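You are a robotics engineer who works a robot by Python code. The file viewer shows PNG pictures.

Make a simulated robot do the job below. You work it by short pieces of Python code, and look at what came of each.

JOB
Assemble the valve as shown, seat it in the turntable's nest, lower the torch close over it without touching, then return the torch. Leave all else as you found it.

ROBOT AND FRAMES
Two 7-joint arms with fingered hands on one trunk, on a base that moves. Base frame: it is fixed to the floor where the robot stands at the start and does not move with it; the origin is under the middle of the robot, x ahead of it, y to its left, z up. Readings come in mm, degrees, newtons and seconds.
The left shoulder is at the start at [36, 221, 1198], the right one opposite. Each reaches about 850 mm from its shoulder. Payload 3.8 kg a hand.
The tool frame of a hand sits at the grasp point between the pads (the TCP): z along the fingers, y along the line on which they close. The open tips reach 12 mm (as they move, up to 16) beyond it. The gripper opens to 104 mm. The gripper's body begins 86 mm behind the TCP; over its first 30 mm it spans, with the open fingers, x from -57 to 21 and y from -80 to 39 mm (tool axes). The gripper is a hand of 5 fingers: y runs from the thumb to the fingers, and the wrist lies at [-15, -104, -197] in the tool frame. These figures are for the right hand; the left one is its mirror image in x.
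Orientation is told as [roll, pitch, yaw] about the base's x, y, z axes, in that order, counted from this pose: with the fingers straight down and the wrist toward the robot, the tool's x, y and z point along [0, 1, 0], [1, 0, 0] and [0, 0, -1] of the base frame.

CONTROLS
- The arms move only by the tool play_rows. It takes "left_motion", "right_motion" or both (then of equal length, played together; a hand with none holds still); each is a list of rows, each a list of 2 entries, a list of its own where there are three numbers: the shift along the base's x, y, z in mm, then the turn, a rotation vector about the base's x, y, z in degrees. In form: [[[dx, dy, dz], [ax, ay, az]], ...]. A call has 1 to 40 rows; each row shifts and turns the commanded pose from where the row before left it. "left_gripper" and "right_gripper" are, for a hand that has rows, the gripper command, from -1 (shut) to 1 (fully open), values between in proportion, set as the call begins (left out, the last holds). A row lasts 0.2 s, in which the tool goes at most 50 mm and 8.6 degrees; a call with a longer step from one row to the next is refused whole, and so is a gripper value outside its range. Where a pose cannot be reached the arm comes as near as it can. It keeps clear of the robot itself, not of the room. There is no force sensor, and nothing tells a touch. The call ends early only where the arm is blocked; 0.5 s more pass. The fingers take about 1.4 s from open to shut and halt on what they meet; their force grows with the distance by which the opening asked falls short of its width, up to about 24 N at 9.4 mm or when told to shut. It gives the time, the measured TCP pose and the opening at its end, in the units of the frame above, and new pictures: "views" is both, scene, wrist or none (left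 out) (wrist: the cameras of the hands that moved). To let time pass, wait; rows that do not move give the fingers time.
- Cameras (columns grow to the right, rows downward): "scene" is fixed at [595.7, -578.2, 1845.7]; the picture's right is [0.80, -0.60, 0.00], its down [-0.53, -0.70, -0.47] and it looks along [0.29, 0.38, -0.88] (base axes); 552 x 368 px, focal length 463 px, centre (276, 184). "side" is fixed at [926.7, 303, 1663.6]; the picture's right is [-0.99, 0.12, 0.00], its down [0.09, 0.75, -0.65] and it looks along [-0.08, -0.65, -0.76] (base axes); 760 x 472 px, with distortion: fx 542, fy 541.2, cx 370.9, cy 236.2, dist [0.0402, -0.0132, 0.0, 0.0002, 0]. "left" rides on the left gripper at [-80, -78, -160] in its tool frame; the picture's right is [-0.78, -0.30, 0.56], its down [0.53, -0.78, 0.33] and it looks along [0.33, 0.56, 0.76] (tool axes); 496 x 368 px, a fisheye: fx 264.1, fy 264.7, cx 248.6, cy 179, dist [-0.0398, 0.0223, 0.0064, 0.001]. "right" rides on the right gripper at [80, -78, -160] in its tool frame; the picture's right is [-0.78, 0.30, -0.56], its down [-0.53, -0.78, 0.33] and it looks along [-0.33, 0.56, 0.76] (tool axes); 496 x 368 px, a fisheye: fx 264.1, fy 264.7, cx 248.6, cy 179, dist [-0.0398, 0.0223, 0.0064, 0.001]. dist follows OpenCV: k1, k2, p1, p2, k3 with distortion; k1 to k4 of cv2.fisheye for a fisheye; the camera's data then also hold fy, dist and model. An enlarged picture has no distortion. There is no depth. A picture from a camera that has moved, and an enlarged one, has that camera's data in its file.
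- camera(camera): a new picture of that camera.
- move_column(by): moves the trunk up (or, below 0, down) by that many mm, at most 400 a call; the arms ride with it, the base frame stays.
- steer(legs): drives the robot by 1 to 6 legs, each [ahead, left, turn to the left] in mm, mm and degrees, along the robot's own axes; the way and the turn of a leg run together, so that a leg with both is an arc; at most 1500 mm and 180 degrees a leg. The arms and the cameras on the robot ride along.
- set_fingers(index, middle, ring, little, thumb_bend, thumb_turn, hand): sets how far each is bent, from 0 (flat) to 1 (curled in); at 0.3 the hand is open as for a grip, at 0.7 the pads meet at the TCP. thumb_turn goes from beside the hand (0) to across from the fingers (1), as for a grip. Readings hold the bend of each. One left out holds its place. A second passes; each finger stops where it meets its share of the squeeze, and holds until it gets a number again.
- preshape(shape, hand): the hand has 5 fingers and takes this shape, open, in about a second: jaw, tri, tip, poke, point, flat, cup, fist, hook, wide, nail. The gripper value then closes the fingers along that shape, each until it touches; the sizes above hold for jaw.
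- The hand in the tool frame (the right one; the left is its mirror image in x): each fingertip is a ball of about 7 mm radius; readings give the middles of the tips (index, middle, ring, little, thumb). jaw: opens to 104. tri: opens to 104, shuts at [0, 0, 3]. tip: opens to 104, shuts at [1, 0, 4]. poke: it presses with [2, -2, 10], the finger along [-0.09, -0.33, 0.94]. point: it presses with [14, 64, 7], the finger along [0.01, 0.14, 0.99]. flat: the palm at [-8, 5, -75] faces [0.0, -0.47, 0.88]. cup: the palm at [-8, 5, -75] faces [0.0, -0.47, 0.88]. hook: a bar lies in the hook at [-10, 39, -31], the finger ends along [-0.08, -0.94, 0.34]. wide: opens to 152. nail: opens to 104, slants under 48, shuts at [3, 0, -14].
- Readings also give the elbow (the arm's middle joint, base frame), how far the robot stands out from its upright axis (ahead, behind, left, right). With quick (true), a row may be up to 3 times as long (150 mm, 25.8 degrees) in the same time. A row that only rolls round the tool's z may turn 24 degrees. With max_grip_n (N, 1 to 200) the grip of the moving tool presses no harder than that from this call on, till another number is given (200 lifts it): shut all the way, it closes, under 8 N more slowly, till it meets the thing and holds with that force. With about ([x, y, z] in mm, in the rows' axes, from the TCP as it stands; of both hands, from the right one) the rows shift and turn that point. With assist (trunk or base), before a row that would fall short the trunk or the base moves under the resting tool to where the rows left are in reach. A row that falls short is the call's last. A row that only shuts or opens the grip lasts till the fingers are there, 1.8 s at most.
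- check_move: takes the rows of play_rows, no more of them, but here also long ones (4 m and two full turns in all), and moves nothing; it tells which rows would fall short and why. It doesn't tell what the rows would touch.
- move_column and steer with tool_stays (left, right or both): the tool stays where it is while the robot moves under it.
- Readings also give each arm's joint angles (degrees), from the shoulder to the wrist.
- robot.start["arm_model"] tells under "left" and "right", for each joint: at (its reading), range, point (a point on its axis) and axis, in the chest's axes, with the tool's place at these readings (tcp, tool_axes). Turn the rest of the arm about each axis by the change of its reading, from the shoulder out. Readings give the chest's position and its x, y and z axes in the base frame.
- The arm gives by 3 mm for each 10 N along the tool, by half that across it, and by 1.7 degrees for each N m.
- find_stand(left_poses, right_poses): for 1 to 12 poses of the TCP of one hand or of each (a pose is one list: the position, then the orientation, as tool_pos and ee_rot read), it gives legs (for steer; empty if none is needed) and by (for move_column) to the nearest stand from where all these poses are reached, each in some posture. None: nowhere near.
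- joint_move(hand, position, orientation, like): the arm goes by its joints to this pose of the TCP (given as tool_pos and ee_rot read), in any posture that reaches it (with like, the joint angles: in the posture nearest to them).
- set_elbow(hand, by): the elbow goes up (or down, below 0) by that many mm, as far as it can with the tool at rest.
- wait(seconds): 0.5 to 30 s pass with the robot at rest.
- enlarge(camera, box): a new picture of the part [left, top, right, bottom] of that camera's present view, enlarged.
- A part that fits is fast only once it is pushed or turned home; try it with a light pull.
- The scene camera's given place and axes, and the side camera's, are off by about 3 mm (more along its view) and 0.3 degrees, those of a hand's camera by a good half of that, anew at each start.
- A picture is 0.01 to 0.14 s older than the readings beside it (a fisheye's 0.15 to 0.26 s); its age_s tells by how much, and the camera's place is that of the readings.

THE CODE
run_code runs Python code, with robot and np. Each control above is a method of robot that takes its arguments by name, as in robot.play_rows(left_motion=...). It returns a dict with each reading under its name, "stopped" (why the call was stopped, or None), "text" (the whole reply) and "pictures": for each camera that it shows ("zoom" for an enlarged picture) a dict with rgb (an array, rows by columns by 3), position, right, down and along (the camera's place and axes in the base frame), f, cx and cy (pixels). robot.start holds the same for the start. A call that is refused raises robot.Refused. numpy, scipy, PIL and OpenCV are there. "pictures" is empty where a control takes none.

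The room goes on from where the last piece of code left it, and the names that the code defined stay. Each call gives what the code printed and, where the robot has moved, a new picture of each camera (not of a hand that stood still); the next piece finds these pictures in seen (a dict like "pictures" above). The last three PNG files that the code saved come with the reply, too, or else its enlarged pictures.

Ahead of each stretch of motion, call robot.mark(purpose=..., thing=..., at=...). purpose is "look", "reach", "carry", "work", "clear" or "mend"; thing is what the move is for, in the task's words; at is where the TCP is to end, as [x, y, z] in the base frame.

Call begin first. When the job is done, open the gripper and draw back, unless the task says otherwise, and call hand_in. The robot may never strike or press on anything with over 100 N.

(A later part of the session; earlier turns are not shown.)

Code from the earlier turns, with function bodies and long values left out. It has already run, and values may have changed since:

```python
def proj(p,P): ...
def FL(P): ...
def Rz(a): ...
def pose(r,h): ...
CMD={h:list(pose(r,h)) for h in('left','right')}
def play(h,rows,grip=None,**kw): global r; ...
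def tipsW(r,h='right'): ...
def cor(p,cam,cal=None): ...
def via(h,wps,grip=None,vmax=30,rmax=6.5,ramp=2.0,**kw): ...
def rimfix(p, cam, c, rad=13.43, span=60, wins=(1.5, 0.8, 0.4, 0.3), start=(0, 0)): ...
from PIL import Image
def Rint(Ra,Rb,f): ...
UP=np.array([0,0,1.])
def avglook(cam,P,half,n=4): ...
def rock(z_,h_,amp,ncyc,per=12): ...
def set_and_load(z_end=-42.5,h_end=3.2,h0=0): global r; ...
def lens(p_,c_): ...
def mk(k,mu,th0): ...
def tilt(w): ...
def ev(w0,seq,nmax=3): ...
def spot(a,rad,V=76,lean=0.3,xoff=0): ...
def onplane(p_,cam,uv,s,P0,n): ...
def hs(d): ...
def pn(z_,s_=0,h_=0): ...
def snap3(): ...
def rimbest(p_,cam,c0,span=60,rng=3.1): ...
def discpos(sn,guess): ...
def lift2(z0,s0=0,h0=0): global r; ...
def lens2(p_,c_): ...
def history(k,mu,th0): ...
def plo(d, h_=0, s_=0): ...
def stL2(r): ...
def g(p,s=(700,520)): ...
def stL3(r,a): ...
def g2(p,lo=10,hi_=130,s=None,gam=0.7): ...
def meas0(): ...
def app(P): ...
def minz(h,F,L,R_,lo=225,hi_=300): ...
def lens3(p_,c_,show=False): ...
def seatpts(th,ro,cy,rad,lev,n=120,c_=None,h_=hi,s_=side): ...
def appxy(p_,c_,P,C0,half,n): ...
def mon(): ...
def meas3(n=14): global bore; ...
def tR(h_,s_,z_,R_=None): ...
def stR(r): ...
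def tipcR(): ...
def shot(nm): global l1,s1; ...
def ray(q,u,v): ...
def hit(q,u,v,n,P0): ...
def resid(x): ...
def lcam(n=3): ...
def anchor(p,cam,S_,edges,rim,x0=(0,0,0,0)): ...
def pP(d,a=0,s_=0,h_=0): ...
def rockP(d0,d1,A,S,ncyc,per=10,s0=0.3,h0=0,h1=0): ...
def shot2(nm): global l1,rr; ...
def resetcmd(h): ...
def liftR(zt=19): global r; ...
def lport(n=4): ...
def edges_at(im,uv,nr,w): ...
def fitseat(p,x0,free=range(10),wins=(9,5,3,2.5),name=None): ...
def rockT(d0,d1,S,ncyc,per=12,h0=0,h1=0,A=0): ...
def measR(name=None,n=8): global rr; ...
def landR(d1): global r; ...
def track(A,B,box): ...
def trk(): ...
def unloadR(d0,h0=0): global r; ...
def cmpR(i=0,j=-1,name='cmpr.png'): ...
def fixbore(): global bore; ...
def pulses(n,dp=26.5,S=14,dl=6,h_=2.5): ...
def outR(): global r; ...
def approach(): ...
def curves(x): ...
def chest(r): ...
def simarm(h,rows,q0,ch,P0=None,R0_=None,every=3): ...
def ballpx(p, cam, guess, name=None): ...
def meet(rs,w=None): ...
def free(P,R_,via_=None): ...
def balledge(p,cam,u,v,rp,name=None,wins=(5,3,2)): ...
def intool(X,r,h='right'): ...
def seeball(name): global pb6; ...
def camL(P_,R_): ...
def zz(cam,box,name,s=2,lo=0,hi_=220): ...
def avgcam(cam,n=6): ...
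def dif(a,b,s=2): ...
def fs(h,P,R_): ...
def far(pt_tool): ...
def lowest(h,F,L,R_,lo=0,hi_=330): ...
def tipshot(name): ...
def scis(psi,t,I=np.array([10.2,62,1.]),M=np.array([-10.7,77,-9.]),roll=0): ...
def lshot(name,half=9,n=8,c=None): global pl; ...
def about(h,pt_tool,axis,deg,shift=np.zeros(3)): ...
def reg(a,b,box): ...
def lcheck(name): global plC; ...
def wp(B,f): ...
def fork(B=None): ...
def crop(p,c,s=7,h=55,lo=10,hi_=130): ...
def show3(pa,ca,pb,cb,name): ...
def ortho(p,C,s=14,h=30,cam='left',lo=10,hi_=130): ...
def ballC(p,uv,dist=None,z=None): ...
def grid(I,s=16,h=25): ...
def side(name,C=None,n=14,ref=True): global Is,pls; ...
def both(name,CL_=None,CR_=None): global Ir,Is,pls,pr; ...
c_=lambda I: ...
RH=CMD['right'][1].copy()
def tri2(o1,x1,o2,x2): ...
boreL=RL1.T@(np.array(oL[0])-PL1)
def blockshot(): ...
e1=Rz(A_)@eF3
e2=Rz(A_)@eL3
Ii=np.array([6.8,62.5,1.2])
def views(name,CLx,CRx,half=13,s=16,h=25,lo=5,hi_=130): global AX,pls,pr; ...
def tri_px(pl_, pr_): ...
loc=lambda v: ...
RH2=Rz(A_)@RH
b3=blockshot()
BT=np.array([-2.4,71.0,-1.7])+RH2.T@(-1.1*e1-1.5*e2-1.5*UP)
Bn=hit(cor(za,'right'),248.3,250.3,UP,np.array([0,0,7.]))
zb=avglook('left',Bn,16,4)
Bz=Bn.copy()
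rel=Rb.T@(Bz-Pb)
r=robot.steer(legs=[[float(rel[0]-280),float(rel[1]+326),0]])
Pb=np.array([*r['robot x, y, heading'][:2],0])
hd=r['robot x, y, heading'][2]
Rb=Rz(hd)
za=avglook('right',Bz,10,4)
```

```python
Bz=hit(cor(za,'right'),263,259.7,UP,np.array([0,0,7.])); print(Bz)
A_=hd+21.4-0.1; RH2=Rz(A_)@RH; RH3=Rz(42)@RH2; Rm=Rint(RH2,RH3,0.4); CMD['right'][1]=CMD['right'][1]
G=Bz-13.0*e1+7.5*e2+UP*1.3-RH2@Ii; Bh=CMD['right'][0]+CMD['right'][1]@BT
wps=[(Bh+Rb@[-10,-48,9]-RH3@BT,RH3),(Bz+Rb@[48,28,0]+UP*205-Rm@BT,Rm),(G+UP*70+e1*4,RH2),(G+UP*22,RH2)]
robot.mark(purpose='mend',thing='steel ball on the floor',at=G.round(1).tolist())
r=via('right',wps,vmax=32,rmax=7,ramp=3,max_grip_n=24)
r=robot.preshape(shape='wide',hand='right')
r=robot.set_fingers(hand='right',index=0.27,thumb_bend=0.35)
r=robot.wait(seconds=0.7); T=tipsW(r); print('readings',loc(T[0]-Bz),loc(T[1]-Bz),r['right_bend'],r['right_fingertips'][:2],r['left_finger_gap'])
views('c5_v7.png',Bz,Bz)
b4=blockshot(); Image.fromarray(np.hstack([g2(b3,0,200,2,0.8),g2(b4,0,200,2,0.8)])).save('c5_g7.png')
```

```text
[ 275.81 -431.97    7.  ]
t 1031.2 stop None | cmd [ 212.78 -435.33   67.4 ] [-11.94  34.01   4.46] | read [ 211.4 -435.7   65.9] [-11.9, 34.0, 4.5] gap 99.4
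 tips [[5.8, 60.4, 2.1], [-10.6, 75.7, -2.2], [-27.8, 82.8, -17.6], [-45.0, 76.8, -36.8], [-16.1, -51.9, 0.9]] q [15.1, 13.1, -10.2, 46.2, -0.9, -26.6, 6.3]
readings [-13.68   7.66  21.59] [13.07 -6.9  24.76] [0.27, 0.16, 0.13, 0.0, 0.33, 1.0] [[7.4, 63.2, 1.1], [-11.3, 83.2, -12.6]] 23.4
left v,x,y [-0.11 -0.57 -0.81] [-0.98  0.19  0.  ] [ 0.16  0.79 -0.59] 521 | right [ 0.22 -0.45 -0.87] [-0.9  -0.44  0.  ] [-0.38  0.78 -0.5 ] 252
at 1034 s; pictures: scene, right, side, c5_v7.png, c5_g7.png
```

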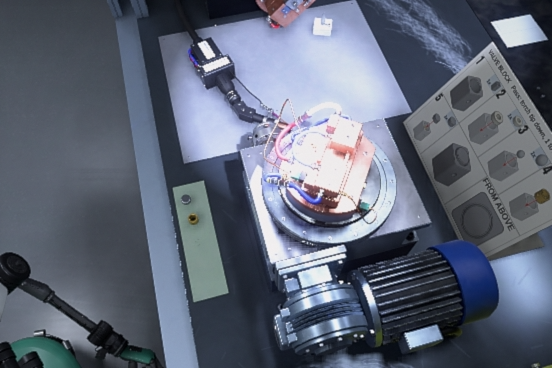

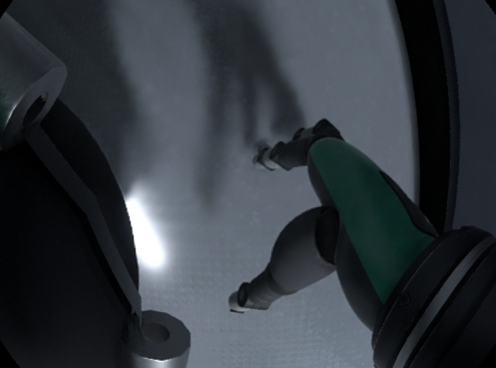

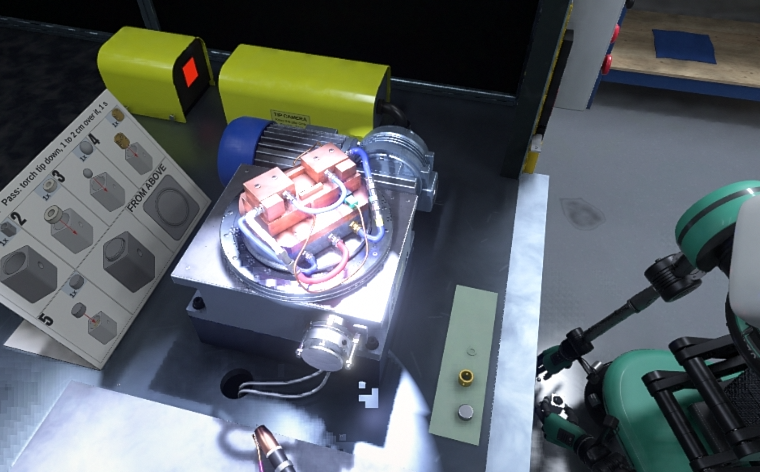

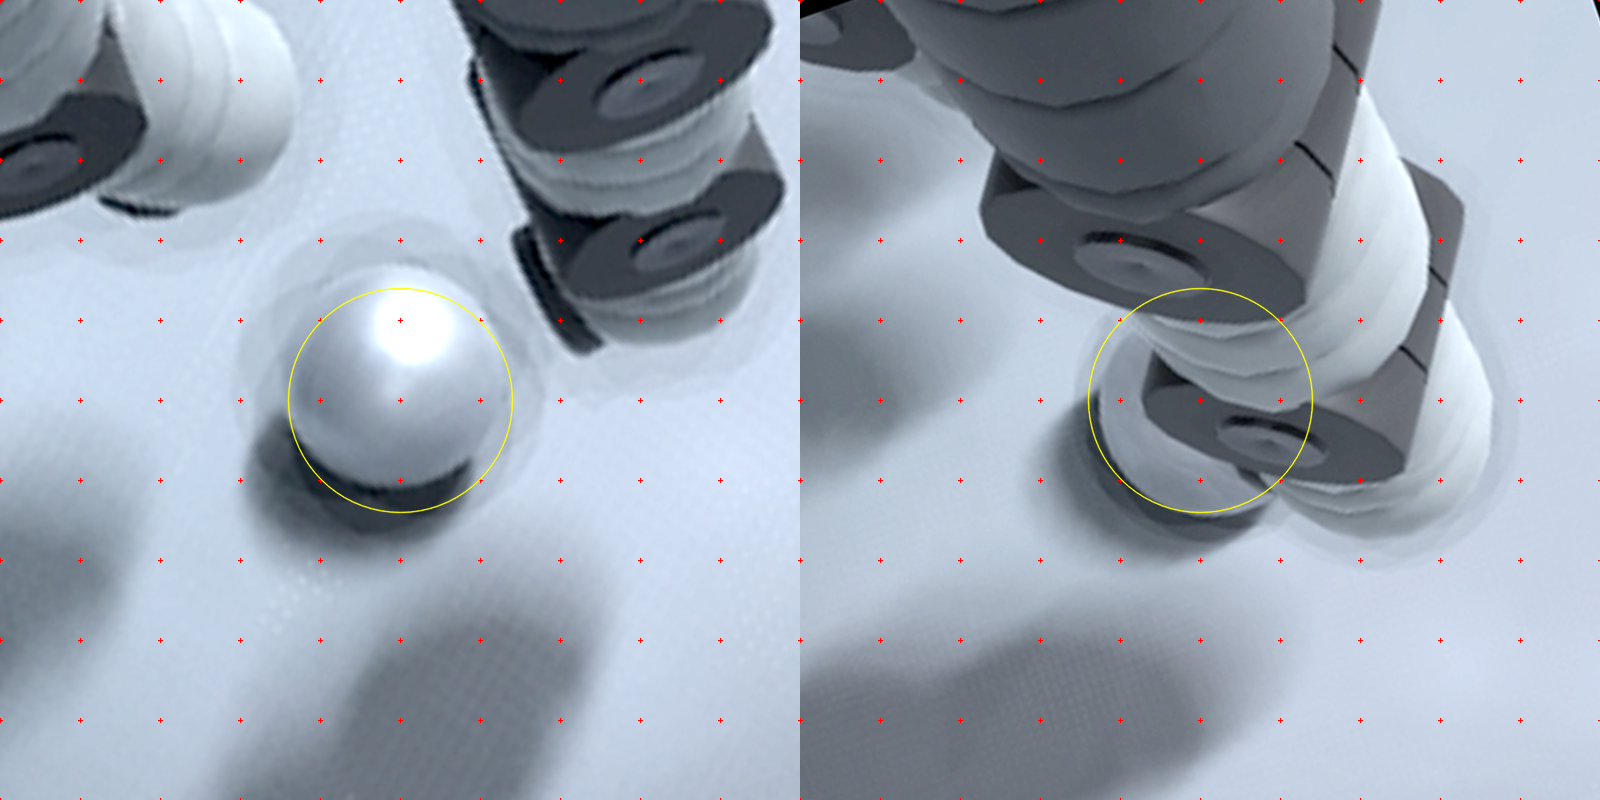

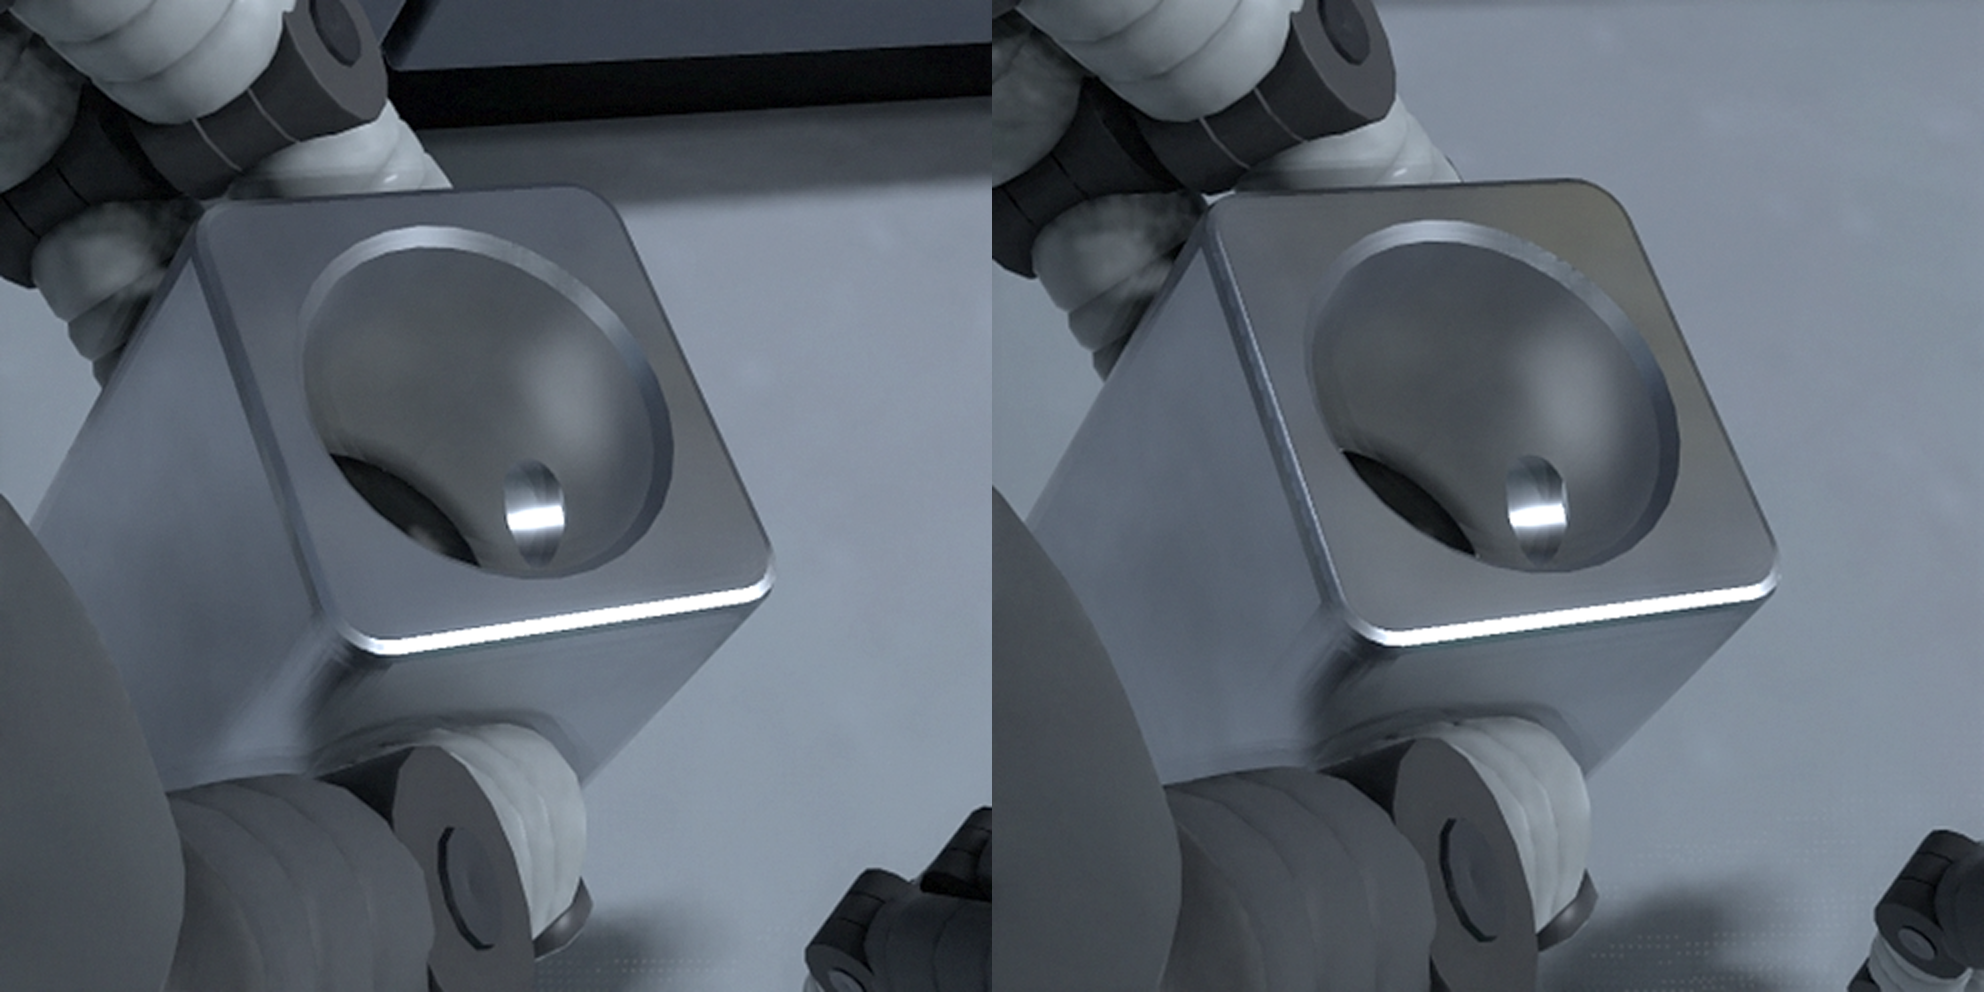

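```python
Bp,eb=tri_px((394,376),(1211,405)); Ip,ei=tri_px((644,231),(1372,418)); off=loc(Ip-Bp); print(Bp,eb,ei,'index-ball',off)
CL=AX['CL']+(394/16-25)*AX['xl']+(376/16-25)*AX['yl']; CR=AX['CR']+((1211-800)/16-25)*AX['xr']+(405/16-25)*AX['yr']
d_=(-13.6-off[0])*e1+(7.1-off[1])*e2; dz_=off[2]-1.9; print(loc(d_),dz_)
robot.mark(purpose='reach',thing='steel ball on the floor',at=(CMD['right'][0]+d_-UP*dz_).round(1).tolist())
w=np.array([4.2,7,5.4,3.1,1.1]); w=w/w.sum()*dz_
r=play('right',[[(d_*k-UP*s).tolist(),[0,0,0]] for k,s in zip((0.5,0.5,0,0,0),w)],max_grip_n=7.5)
r=robot.wait(seconds=0.8); T=tipsW(r); print('readings',loc(T[0]-Bz),loc(T[1]-Bz),r['right_bend'],r['right_fingertips'])
views('c5_v8.png',CL,CR)
```

```text
[ 275.56 -432.93    6.91] 1.7888161388212267 1.9573539530619732 index-ball [-13.84   7.83  21.57]
[ 0.24 -0.73  0.  ] 19.67
t 1035.4 stop None | cmd [ 213.05 -436.05   47.73] [-11.94  34.01   4.46] | read [ 210.8 -435.8   45.8] [-11.9, 34.0, 4.4] gap 107.6
 tips [[7.4, 63.2, 1.1], [-11.3, 83.2, -12.6], [-27.9, 84.0, -16.0], [-45.2, 76.8, -36.8], [-17.0, -56.6, -0.1]] q [22.7, 11.1, -10.7, 31.5, -2.2, -19.5, 6.3]
readings [-14.17   7.89   1.49] [12.57 -6.68  4.66] [0.27, 0.16, 0.13, 0.0, 0.33, 1.0] [[7.4, 63.2, 1.1], [-11.3, 83.2, -12.6], [-27.9, 84.0, -16.0], [-45.2, 76.8, -36.8], [-17.0, -56.6, -0.1]]
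left v,x,y [-0.11 -0.58 -0.81] [-0.98  0.19  0.  ] [ 0.16  0.79 -0.59] 521 | right [ 0.23 -0.48 -0.85] [-0.9  -0.43  0.  ] [-0.36  0.77 -0.53] 234
at 1036 s; pictures: scene, right, side, c5_v8.png
```

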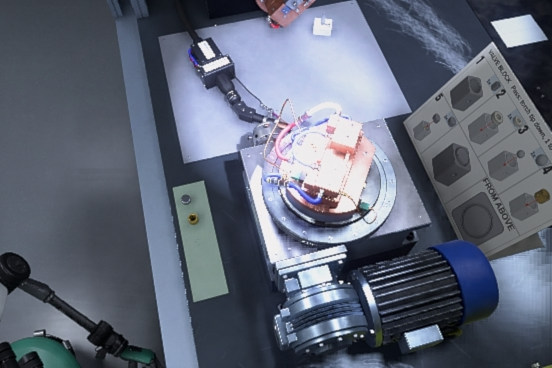

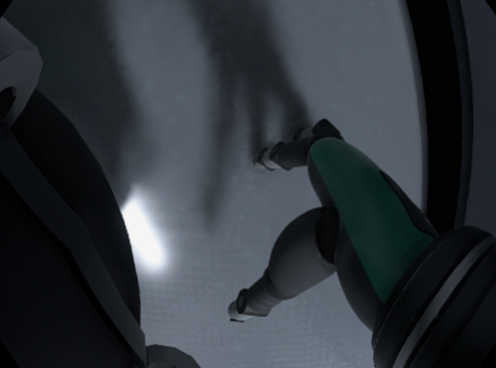

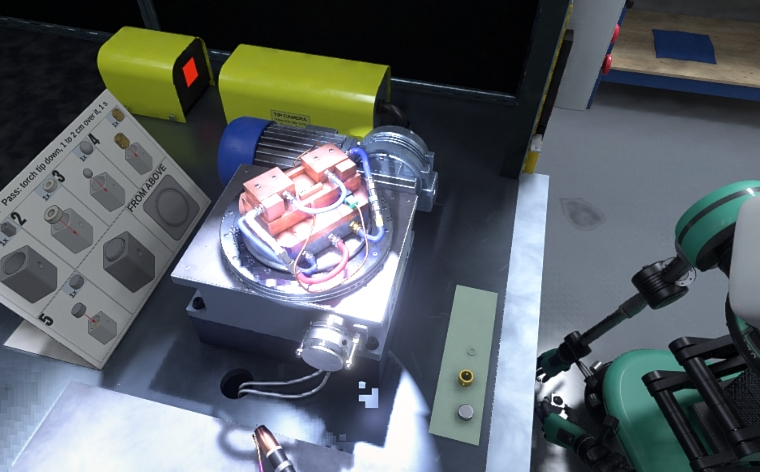

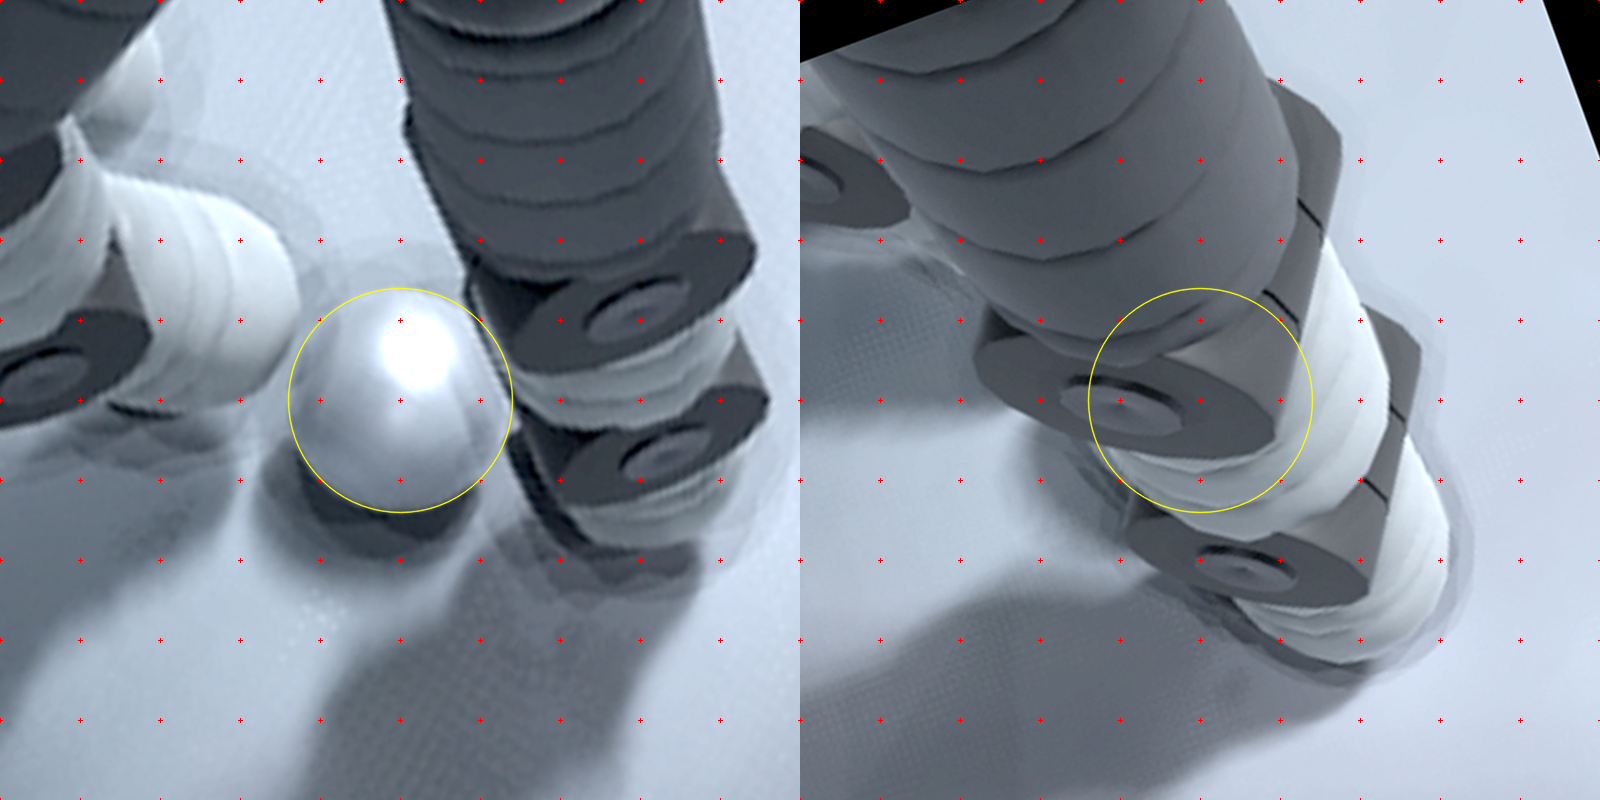

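```python
r=robot.set_fingers(hand='right',middle=0.32); print(r['right_bend'],r['right_fingertips'][:2],r['right_tool_pos'],r['right_ee_rot'])
r=robot.wait(seconds=0.5); print(r['right_bend'],r['right_fingertips'][:2],r['right_tool_pos'],r['right_ee_rot'])
views('c5_v9.png',CL,CR)
```

```text
[0.27, 0.18, 0.13, 0.0, 0.33, 1.0] [[7.4, 63.2, 1.1], [-12.1, 80.4, -8.2]] [211.2, -435.7, 45.9] [-11.9, 33.9, 4.4]
[0.27, 0.18, 0.13, 0.0, 0.34, 1.0] [[7.4, 63.2, 1.1], [-12.8, 79.9, -7.3]] [211.2, -435.8, 45.9] [-11.9, 34.0, 4.3]
left v,x,y [-0.11 -0.58 -0.81] [-0.98  0.19  0.  ] [ 0.16  0.79 -0.59] 521 | right [ 0.23 -0.48 -0.85] [-0.9  -0.43  0.  ] [-0.36  0.77 -0.53] 234
at 1038 s; pictures: scene, side, c5_v9.png
```

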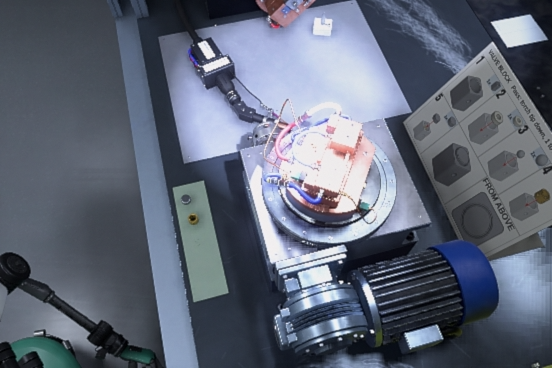

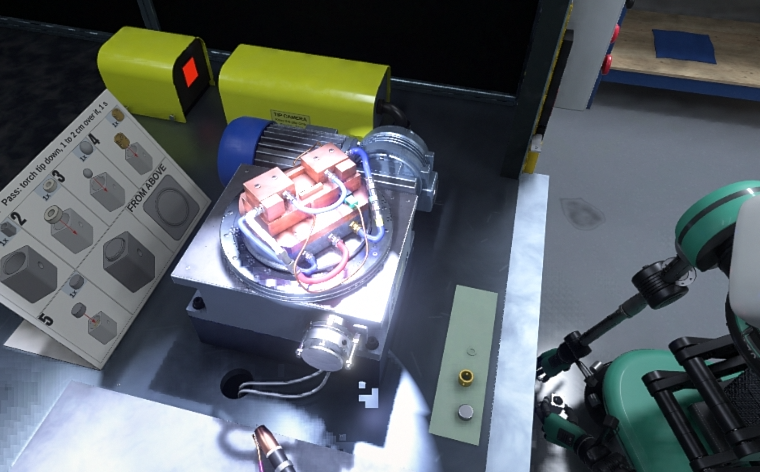

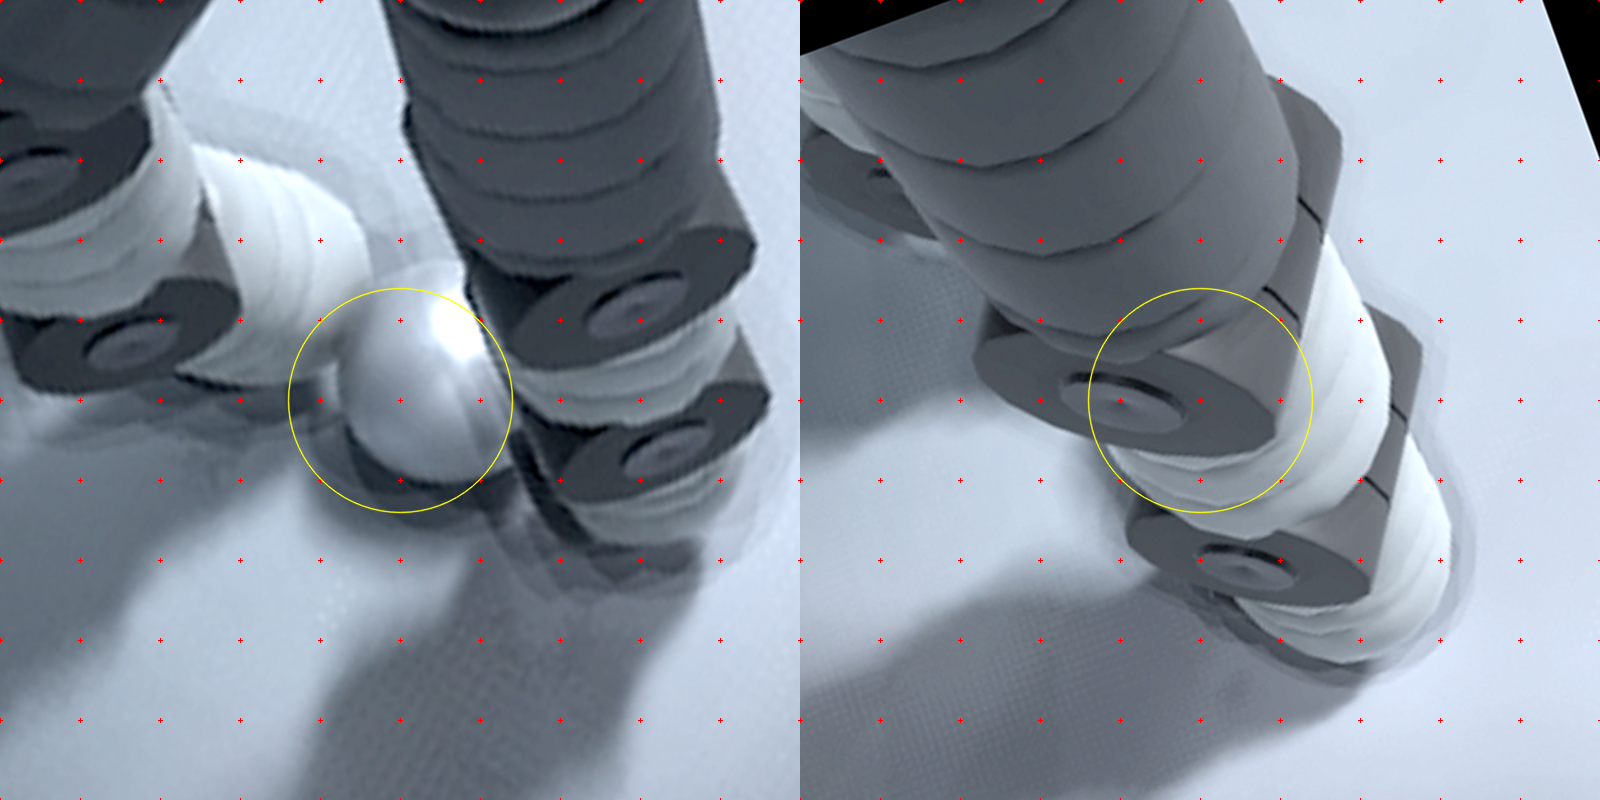

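```python
PLn,RLn=pose(r,'left'); mouth=PLn+RLn@boreL
p1=avglook('left',mouth,30,4); oL=rimfix(p1,'left',mouth,wins=(2,1.2,0.8,0.4)); print(mouth,oL)
robot.mark(purpose='carry',thing='steel ball',at=(mouth+UP*19-RH3@BT).round(1).tolist())
r=play('right',[[(UP*s).tolist(),[0,0,0]] for s in (1.0,2.5,3.5,3.0)])
views('c5_v10.png',CL+3*AX['xl']-1.8*AX['yl']+UP*10,CR+UP*10); print(r['right_bend'])
```

```text
[ 361.5  -241.51  294.75] (array([ 362.14, -240.46,  294.75]), np.float64(0.10134919422095423))
t 1039.4 stop None | cmd [ 213.05 -436.05   57.73] [-11.94  34.01   4.46] | read [ 213.1 -434.6   58.3] [-11.9, 34.0, 4.5] gap 101.6
 tips [[5.8, 56.4, 2.9], [-11.9, 78.8, -6.4], [-27.9, 84.0, -16.0], [-45.2, 76.8, -36.8], [-17.0, -56.6, -0.1]] q [18.3, 12.2, -10.4, 40.1, -1.5, -23.7, 6.3]
left v,x,y [-0.12 -0.59 -0.8 ] [-0.98  0.2   0.  ] [ 0.16  0.78 -0.6 ] 513 | right [ 0.22 -0.48 -0.85] [-0.91 -0.42  0.  ] [-0.36  0.77 -0.53] 234
[0.31, 0.19, 0.13, 0.0, 0.34, 1.0]
at 1039 s; pictures: scene, right, side, c5_v10.png
```

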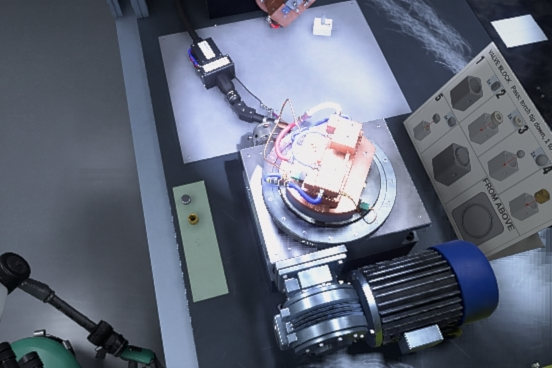

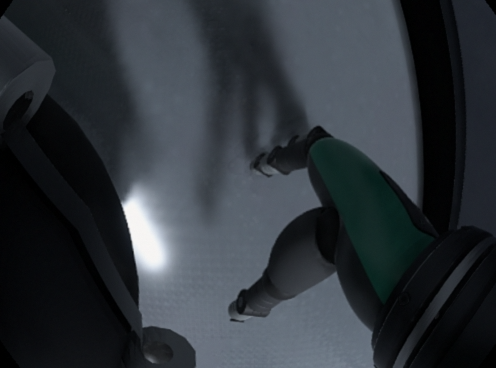

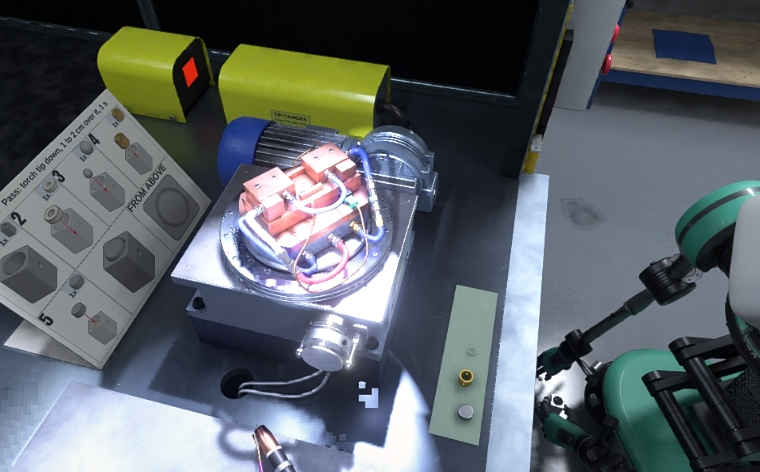

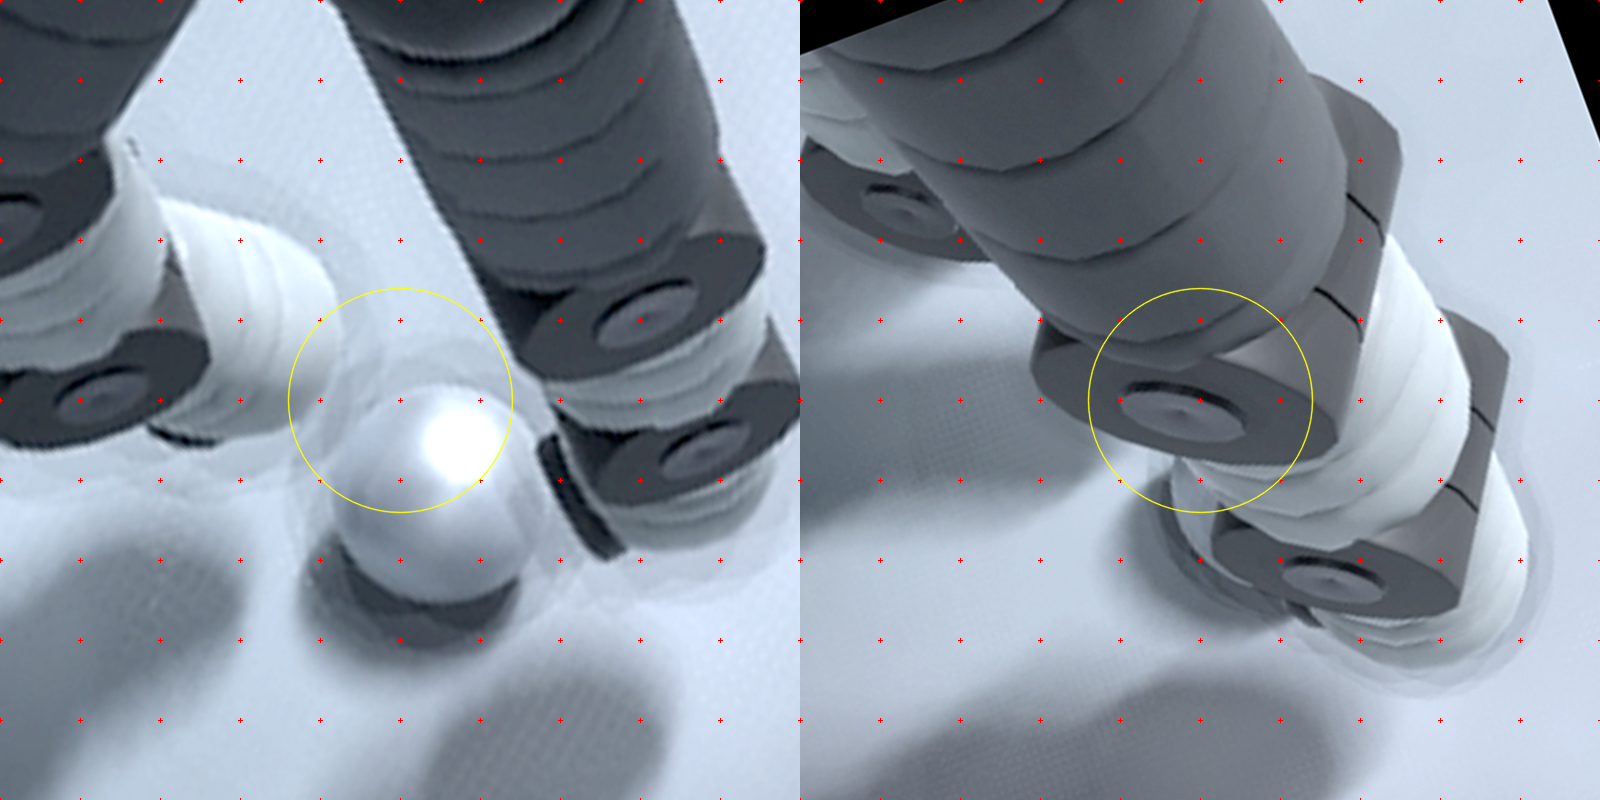

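```python
a_=AX['CL']+(440/16-25)*AX['xl']+(492/16-25)*AX['yl']; d=a_-AX['ol']; k=AX['ol']+d*(CL[2]-AX['ol'][2])/d[2]; sh=(k-CL)*[1,1,0]; print('ball moved',loc(sh))
CL=k; CR=CR+sh; Bz=Bz+sh
robot.mark(purpose='mend',thing='steel ball on the floor',at=(CMD['right'][0]+sh-UP*10).round(1).tolist())
r=via('right',[(CMD['right'][0]+UP*6+sh*0.3,None),(CMD['right'][0]+UP*10+sh,None)],vmax=6,ramp=1,max_grip_n=24)
r=robot.preshape(shape='wide',hand='right')
r=robot.set_fingers(hand='right',index=0.30,thumb_bend=0.35)
r=robot.wait(seconds=0.7); print(r['right_bend'],r['right_fingertips'][:2])
r=robot.set_fingers(hand='right',index=0.255)
T=tipsW(r); print('readings',loc(T[0]-Bz),loc(T[1]-Bz),r['right_bend'],r['right_fingertips'][:2],r['left_finger_gap'])
views('c5_v11.png',CL,CR)
```

```text
ball moved [-5.92 -1.29  0.  ]
t 1040.7 stop None | cmd [ 207.2  -437.59   67.73] [-11.94  34.01   4.46] | read [ 206.9 -436.8   67.8] [-11.9, 33.8, 4.4] gap 96.6
 tips [[6.0, 58.8, 2.5], [-11.9, 78.8, -6.4], [-27.9, 84.0, -16.0], [-45.2, 76.8, -36.8], [-16.1, -51.0, 0.9]] q [14.2, 13.4, -10.1, 47.0, -0.7, -26.5, 6.2]
[0.3, 0.16, 0.12, 0.0, 0.33, 1.0] [[6.1, 59.3, 3.2], [-11.0, 82.5, -12.8]]
readings [-12.08   7.13  23.32] [14.02 -6.22 27.08] [0.26, 0.16, 0.12, 0.0, 0.33, 1.0] [[6.5, 63.3, 1.3], [-11.0, 82.5, -12.8]] 23.6
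left v,x,y [-0.13 -0.58 -0.81] [-0.98  0.21  0.  ] [ 0.17  0.79 -0.59] 522 | right [ 0.21 -0.44 -0.87] [-0.91 -0.43  0.  ] [-0.37  0.79 -0.49] 251
at 1044 s; pictures: scene, right, side, c5_v11.png
```

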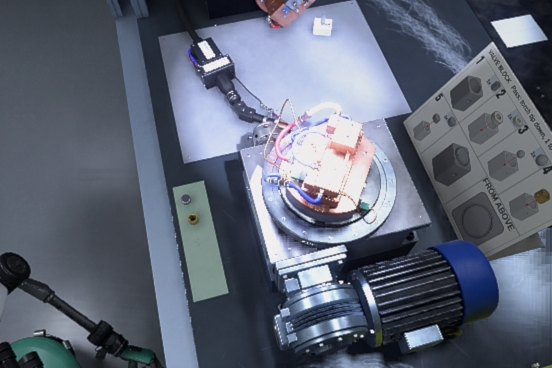

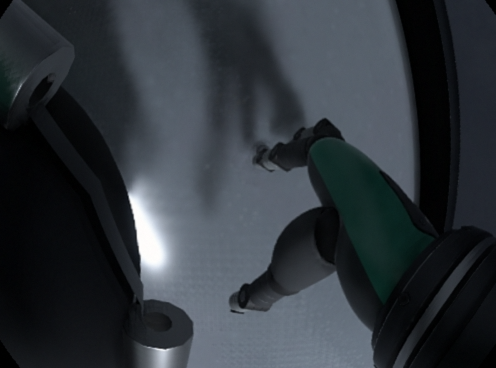

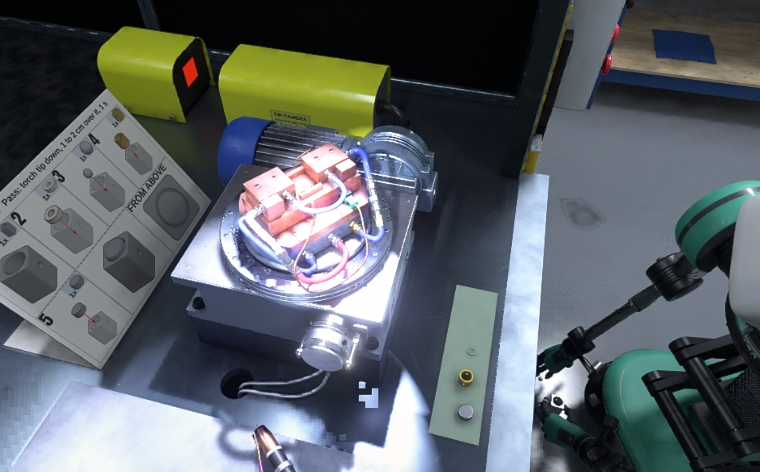

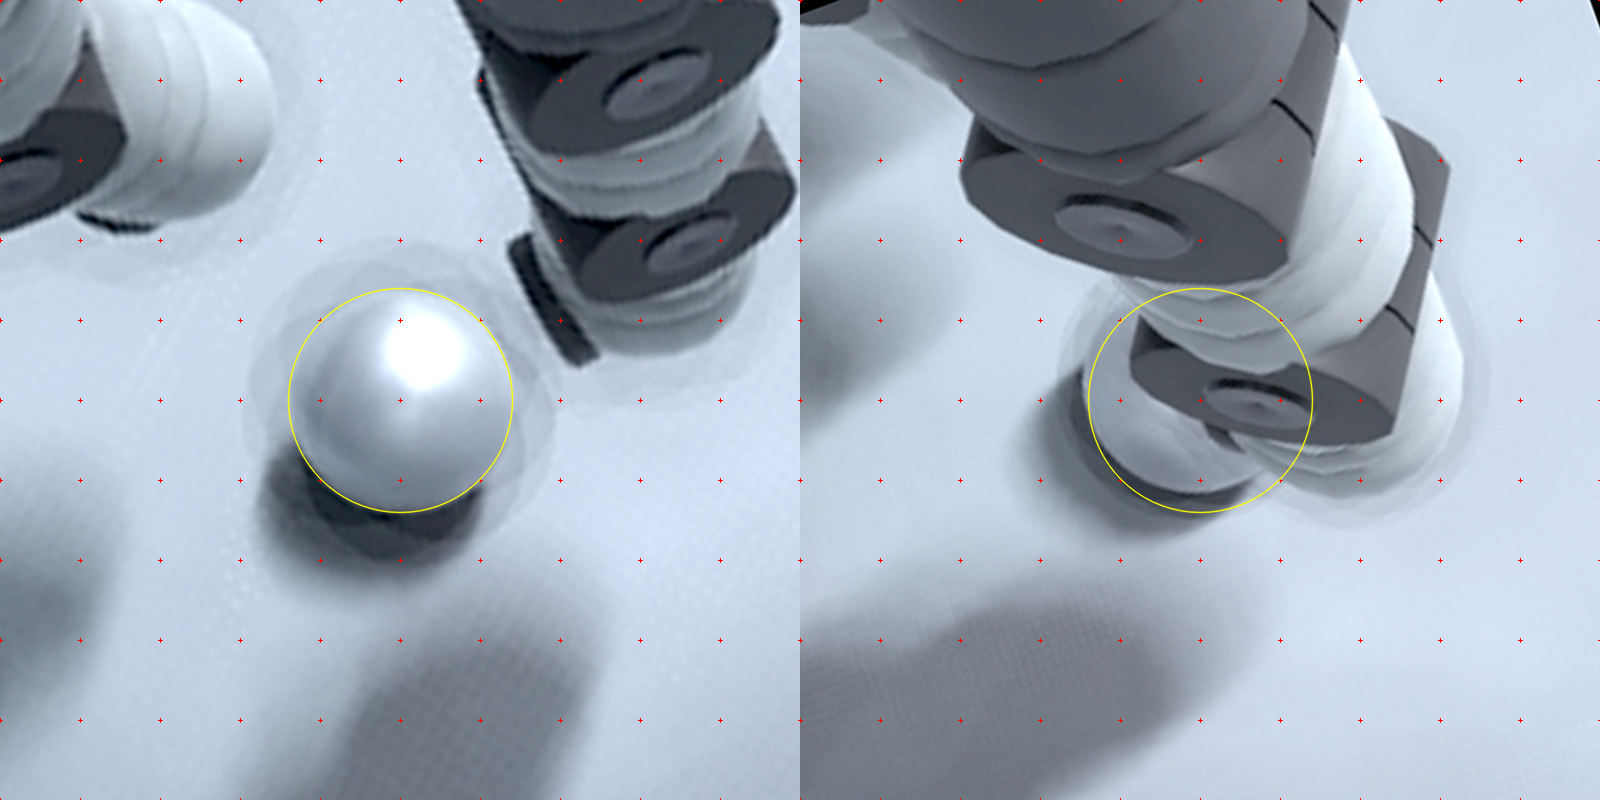

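```python
Bp,eb=tri_px((405,401),(1195,381)); Ip,ei=tri_px((637,243),(1343,377)); off=loc(Ip-Bp); print(Bp,eb,ei,'index-ball',off)
CL=AX['CL']+(405/16-25)*AX['xl']+(401/16-25)*AX['yl']; CR=AX['CR']+((1195-800)/16-25)*AX['xr']+(381/16-25)*AX['yr']
d_=(-13.6-off[0])*e1+(7.1-off[1])*e2; dz_=off[2]-1.6; print(loc(d_),dz_)
robot.mark(purpose='reach',thing='steel ball on the floor',at=(CMD['right'][0]+d_-UP*dz_).round(1).tolist())
w=np.array([4.2,7,5.4,3.1,1.1]); w=w/w.sum()*dz_
r=play('right',[[(d_*k-UP*s).tolist(),[0,0,0]] for k,s in zip((0.5,0.5,0,0,0),w)],max_grip_n=14)
r=robot.wait(seconds=0.6); T=tipsW(r); print('readings',loc(T[0]-Bz),loc(T[1]-Bz),r['right_bend'],r['right_fingertips'])
views('c5_v12.png',CL,CR)
```

```text
[ 269.83 -434.1     8.34] 0.3698067007541254 0.6644713401187483 index-ball [-12.69   7.45  22.06]
[-0.91 -0.35 -0.  ] 20.459999999999997
t 1045.9 stop None | cmd [ 206.3  -437.98   47.27] [-11.94  34.01   4.46] | read [ 207.  -437.7   47.5] [-12.0, 33.9, 4.3] gap 106.1
 tips [[7.7, 64.2, 0.8], [-11.0, 82.5, -12.8], [-28.4, 83.5, -16.6], [-45.8, 77.8, -38.6], [-15.8, -54.1, 0.2]] q [21.6, 11.3, -10.5, 32.4, -2.3, -19.4, 6.4]
readings [-11.16   7.64   2.34] [14.08 -7.07  6.35] [0.26, 0.16, 0.12, 0.0, 0.33, 1.0] [[7.7, 64.2, 0.8], [-11.0, 82.5, -12.8], [-28.4, 83.5, -16.6], [-45.8, 77.8, -38.6], [-15.8, -54.1, 0.2]]
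left v,x,y [-0.13 -0.58 -0.81] [-0.98  0.21  0.  ] [ 0.17  0.79 -0.59] 522 | right [ 0.23 -0.48 -0.85] [-0.9  -0.43  0.  ] [-0.36  0.76 -0.53] 236
at 1046 s; pictures: scene, right, side, c5_v12.png
```

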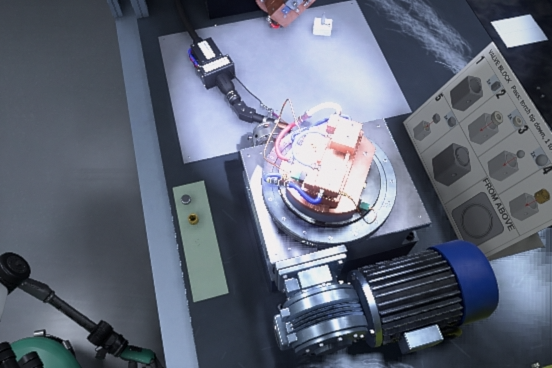

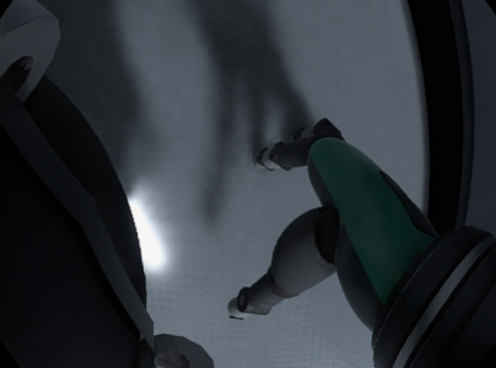

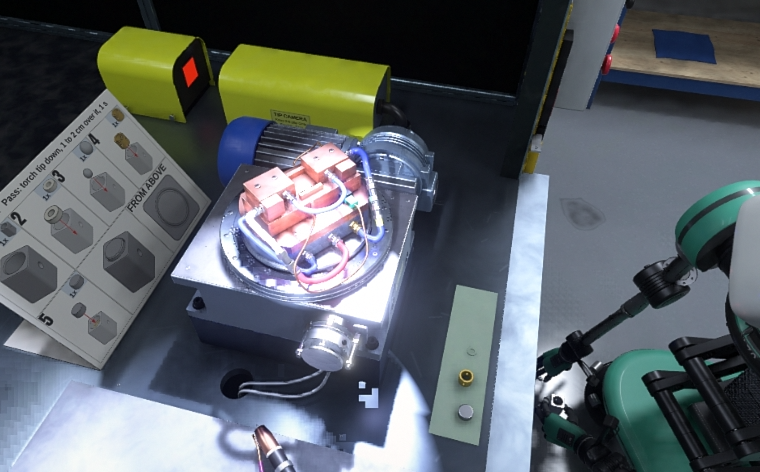

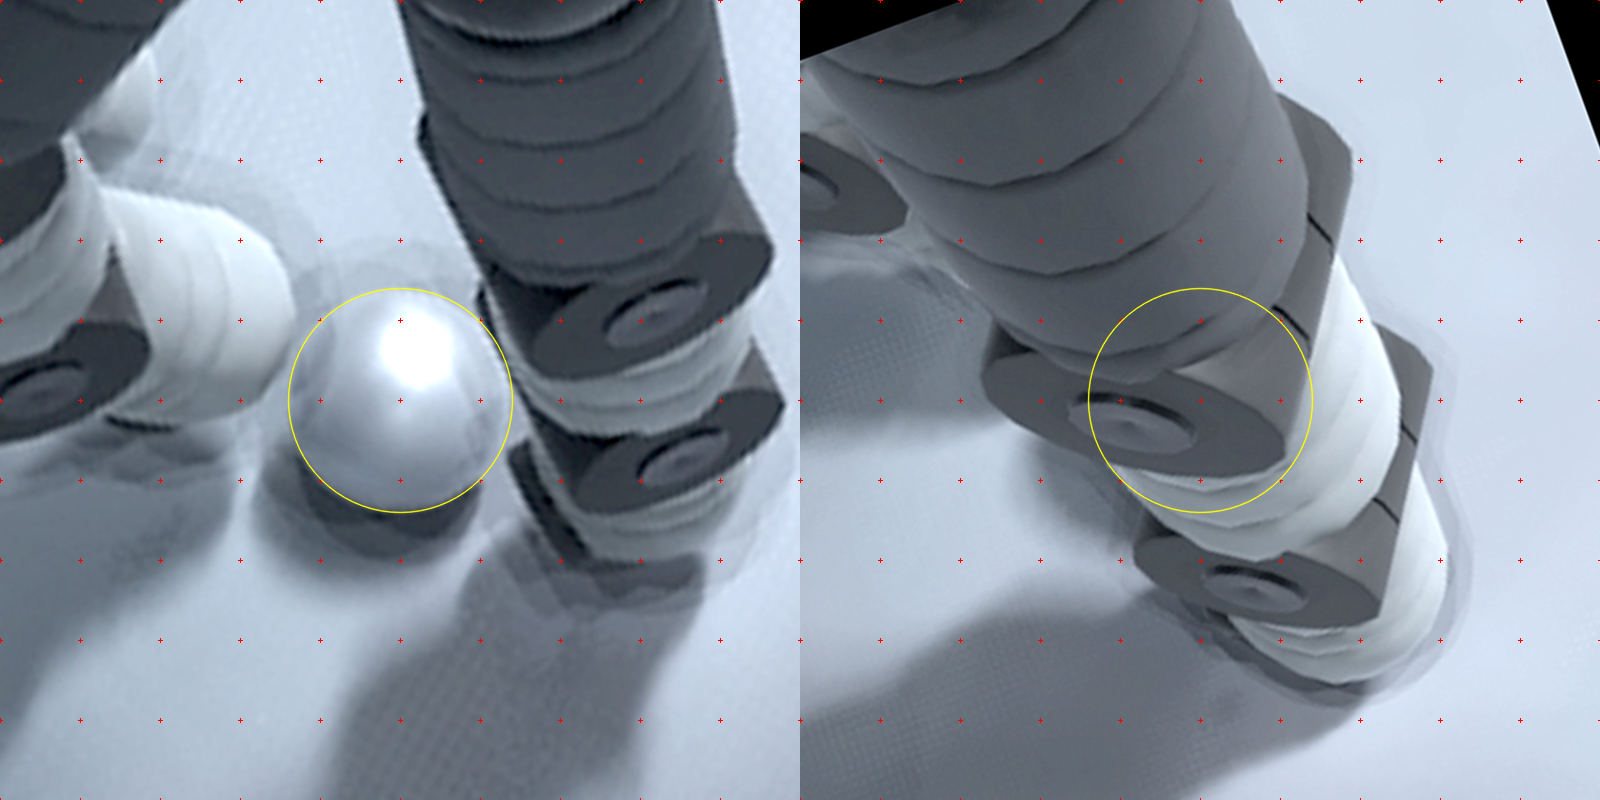

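```python
r=play('right',[[(-0.7*e2).tolist(),[0,0,0]]])
views('c5_v13.png',CL,CR)
```

```text
t 1047.2 stop None | cmd [ 206.33 -438.68   47.27] [-11.94  34.01   4.46] | read [ 207.  -437.5   47.6] [-11.8, 33.9, 4.3] gap 106.4
 tips [[7.7, 64.2, 0.8], [-11.0, 82.5, -12.8], [-28.4, 83.5, -16.6], [-45.8, 77.8, -38.6], [-15.8, -54.1, 0.2]] q [21.8, 11.3, -10.6, 32.1, -2.1, -19.2, 6.2]
left v,x,y [-0.13 -0.58 -0.81] [-0.98  0.21  0.  ] [ 0.17  0.79 -0.59] 522 | right [ 0.23 -0.48 -0.85] [-0.9  -0.43  0.  ] [-0.36  0.76 -0.53] 233
at 1047 s; pictures: scene, side, c5_v13.png
```

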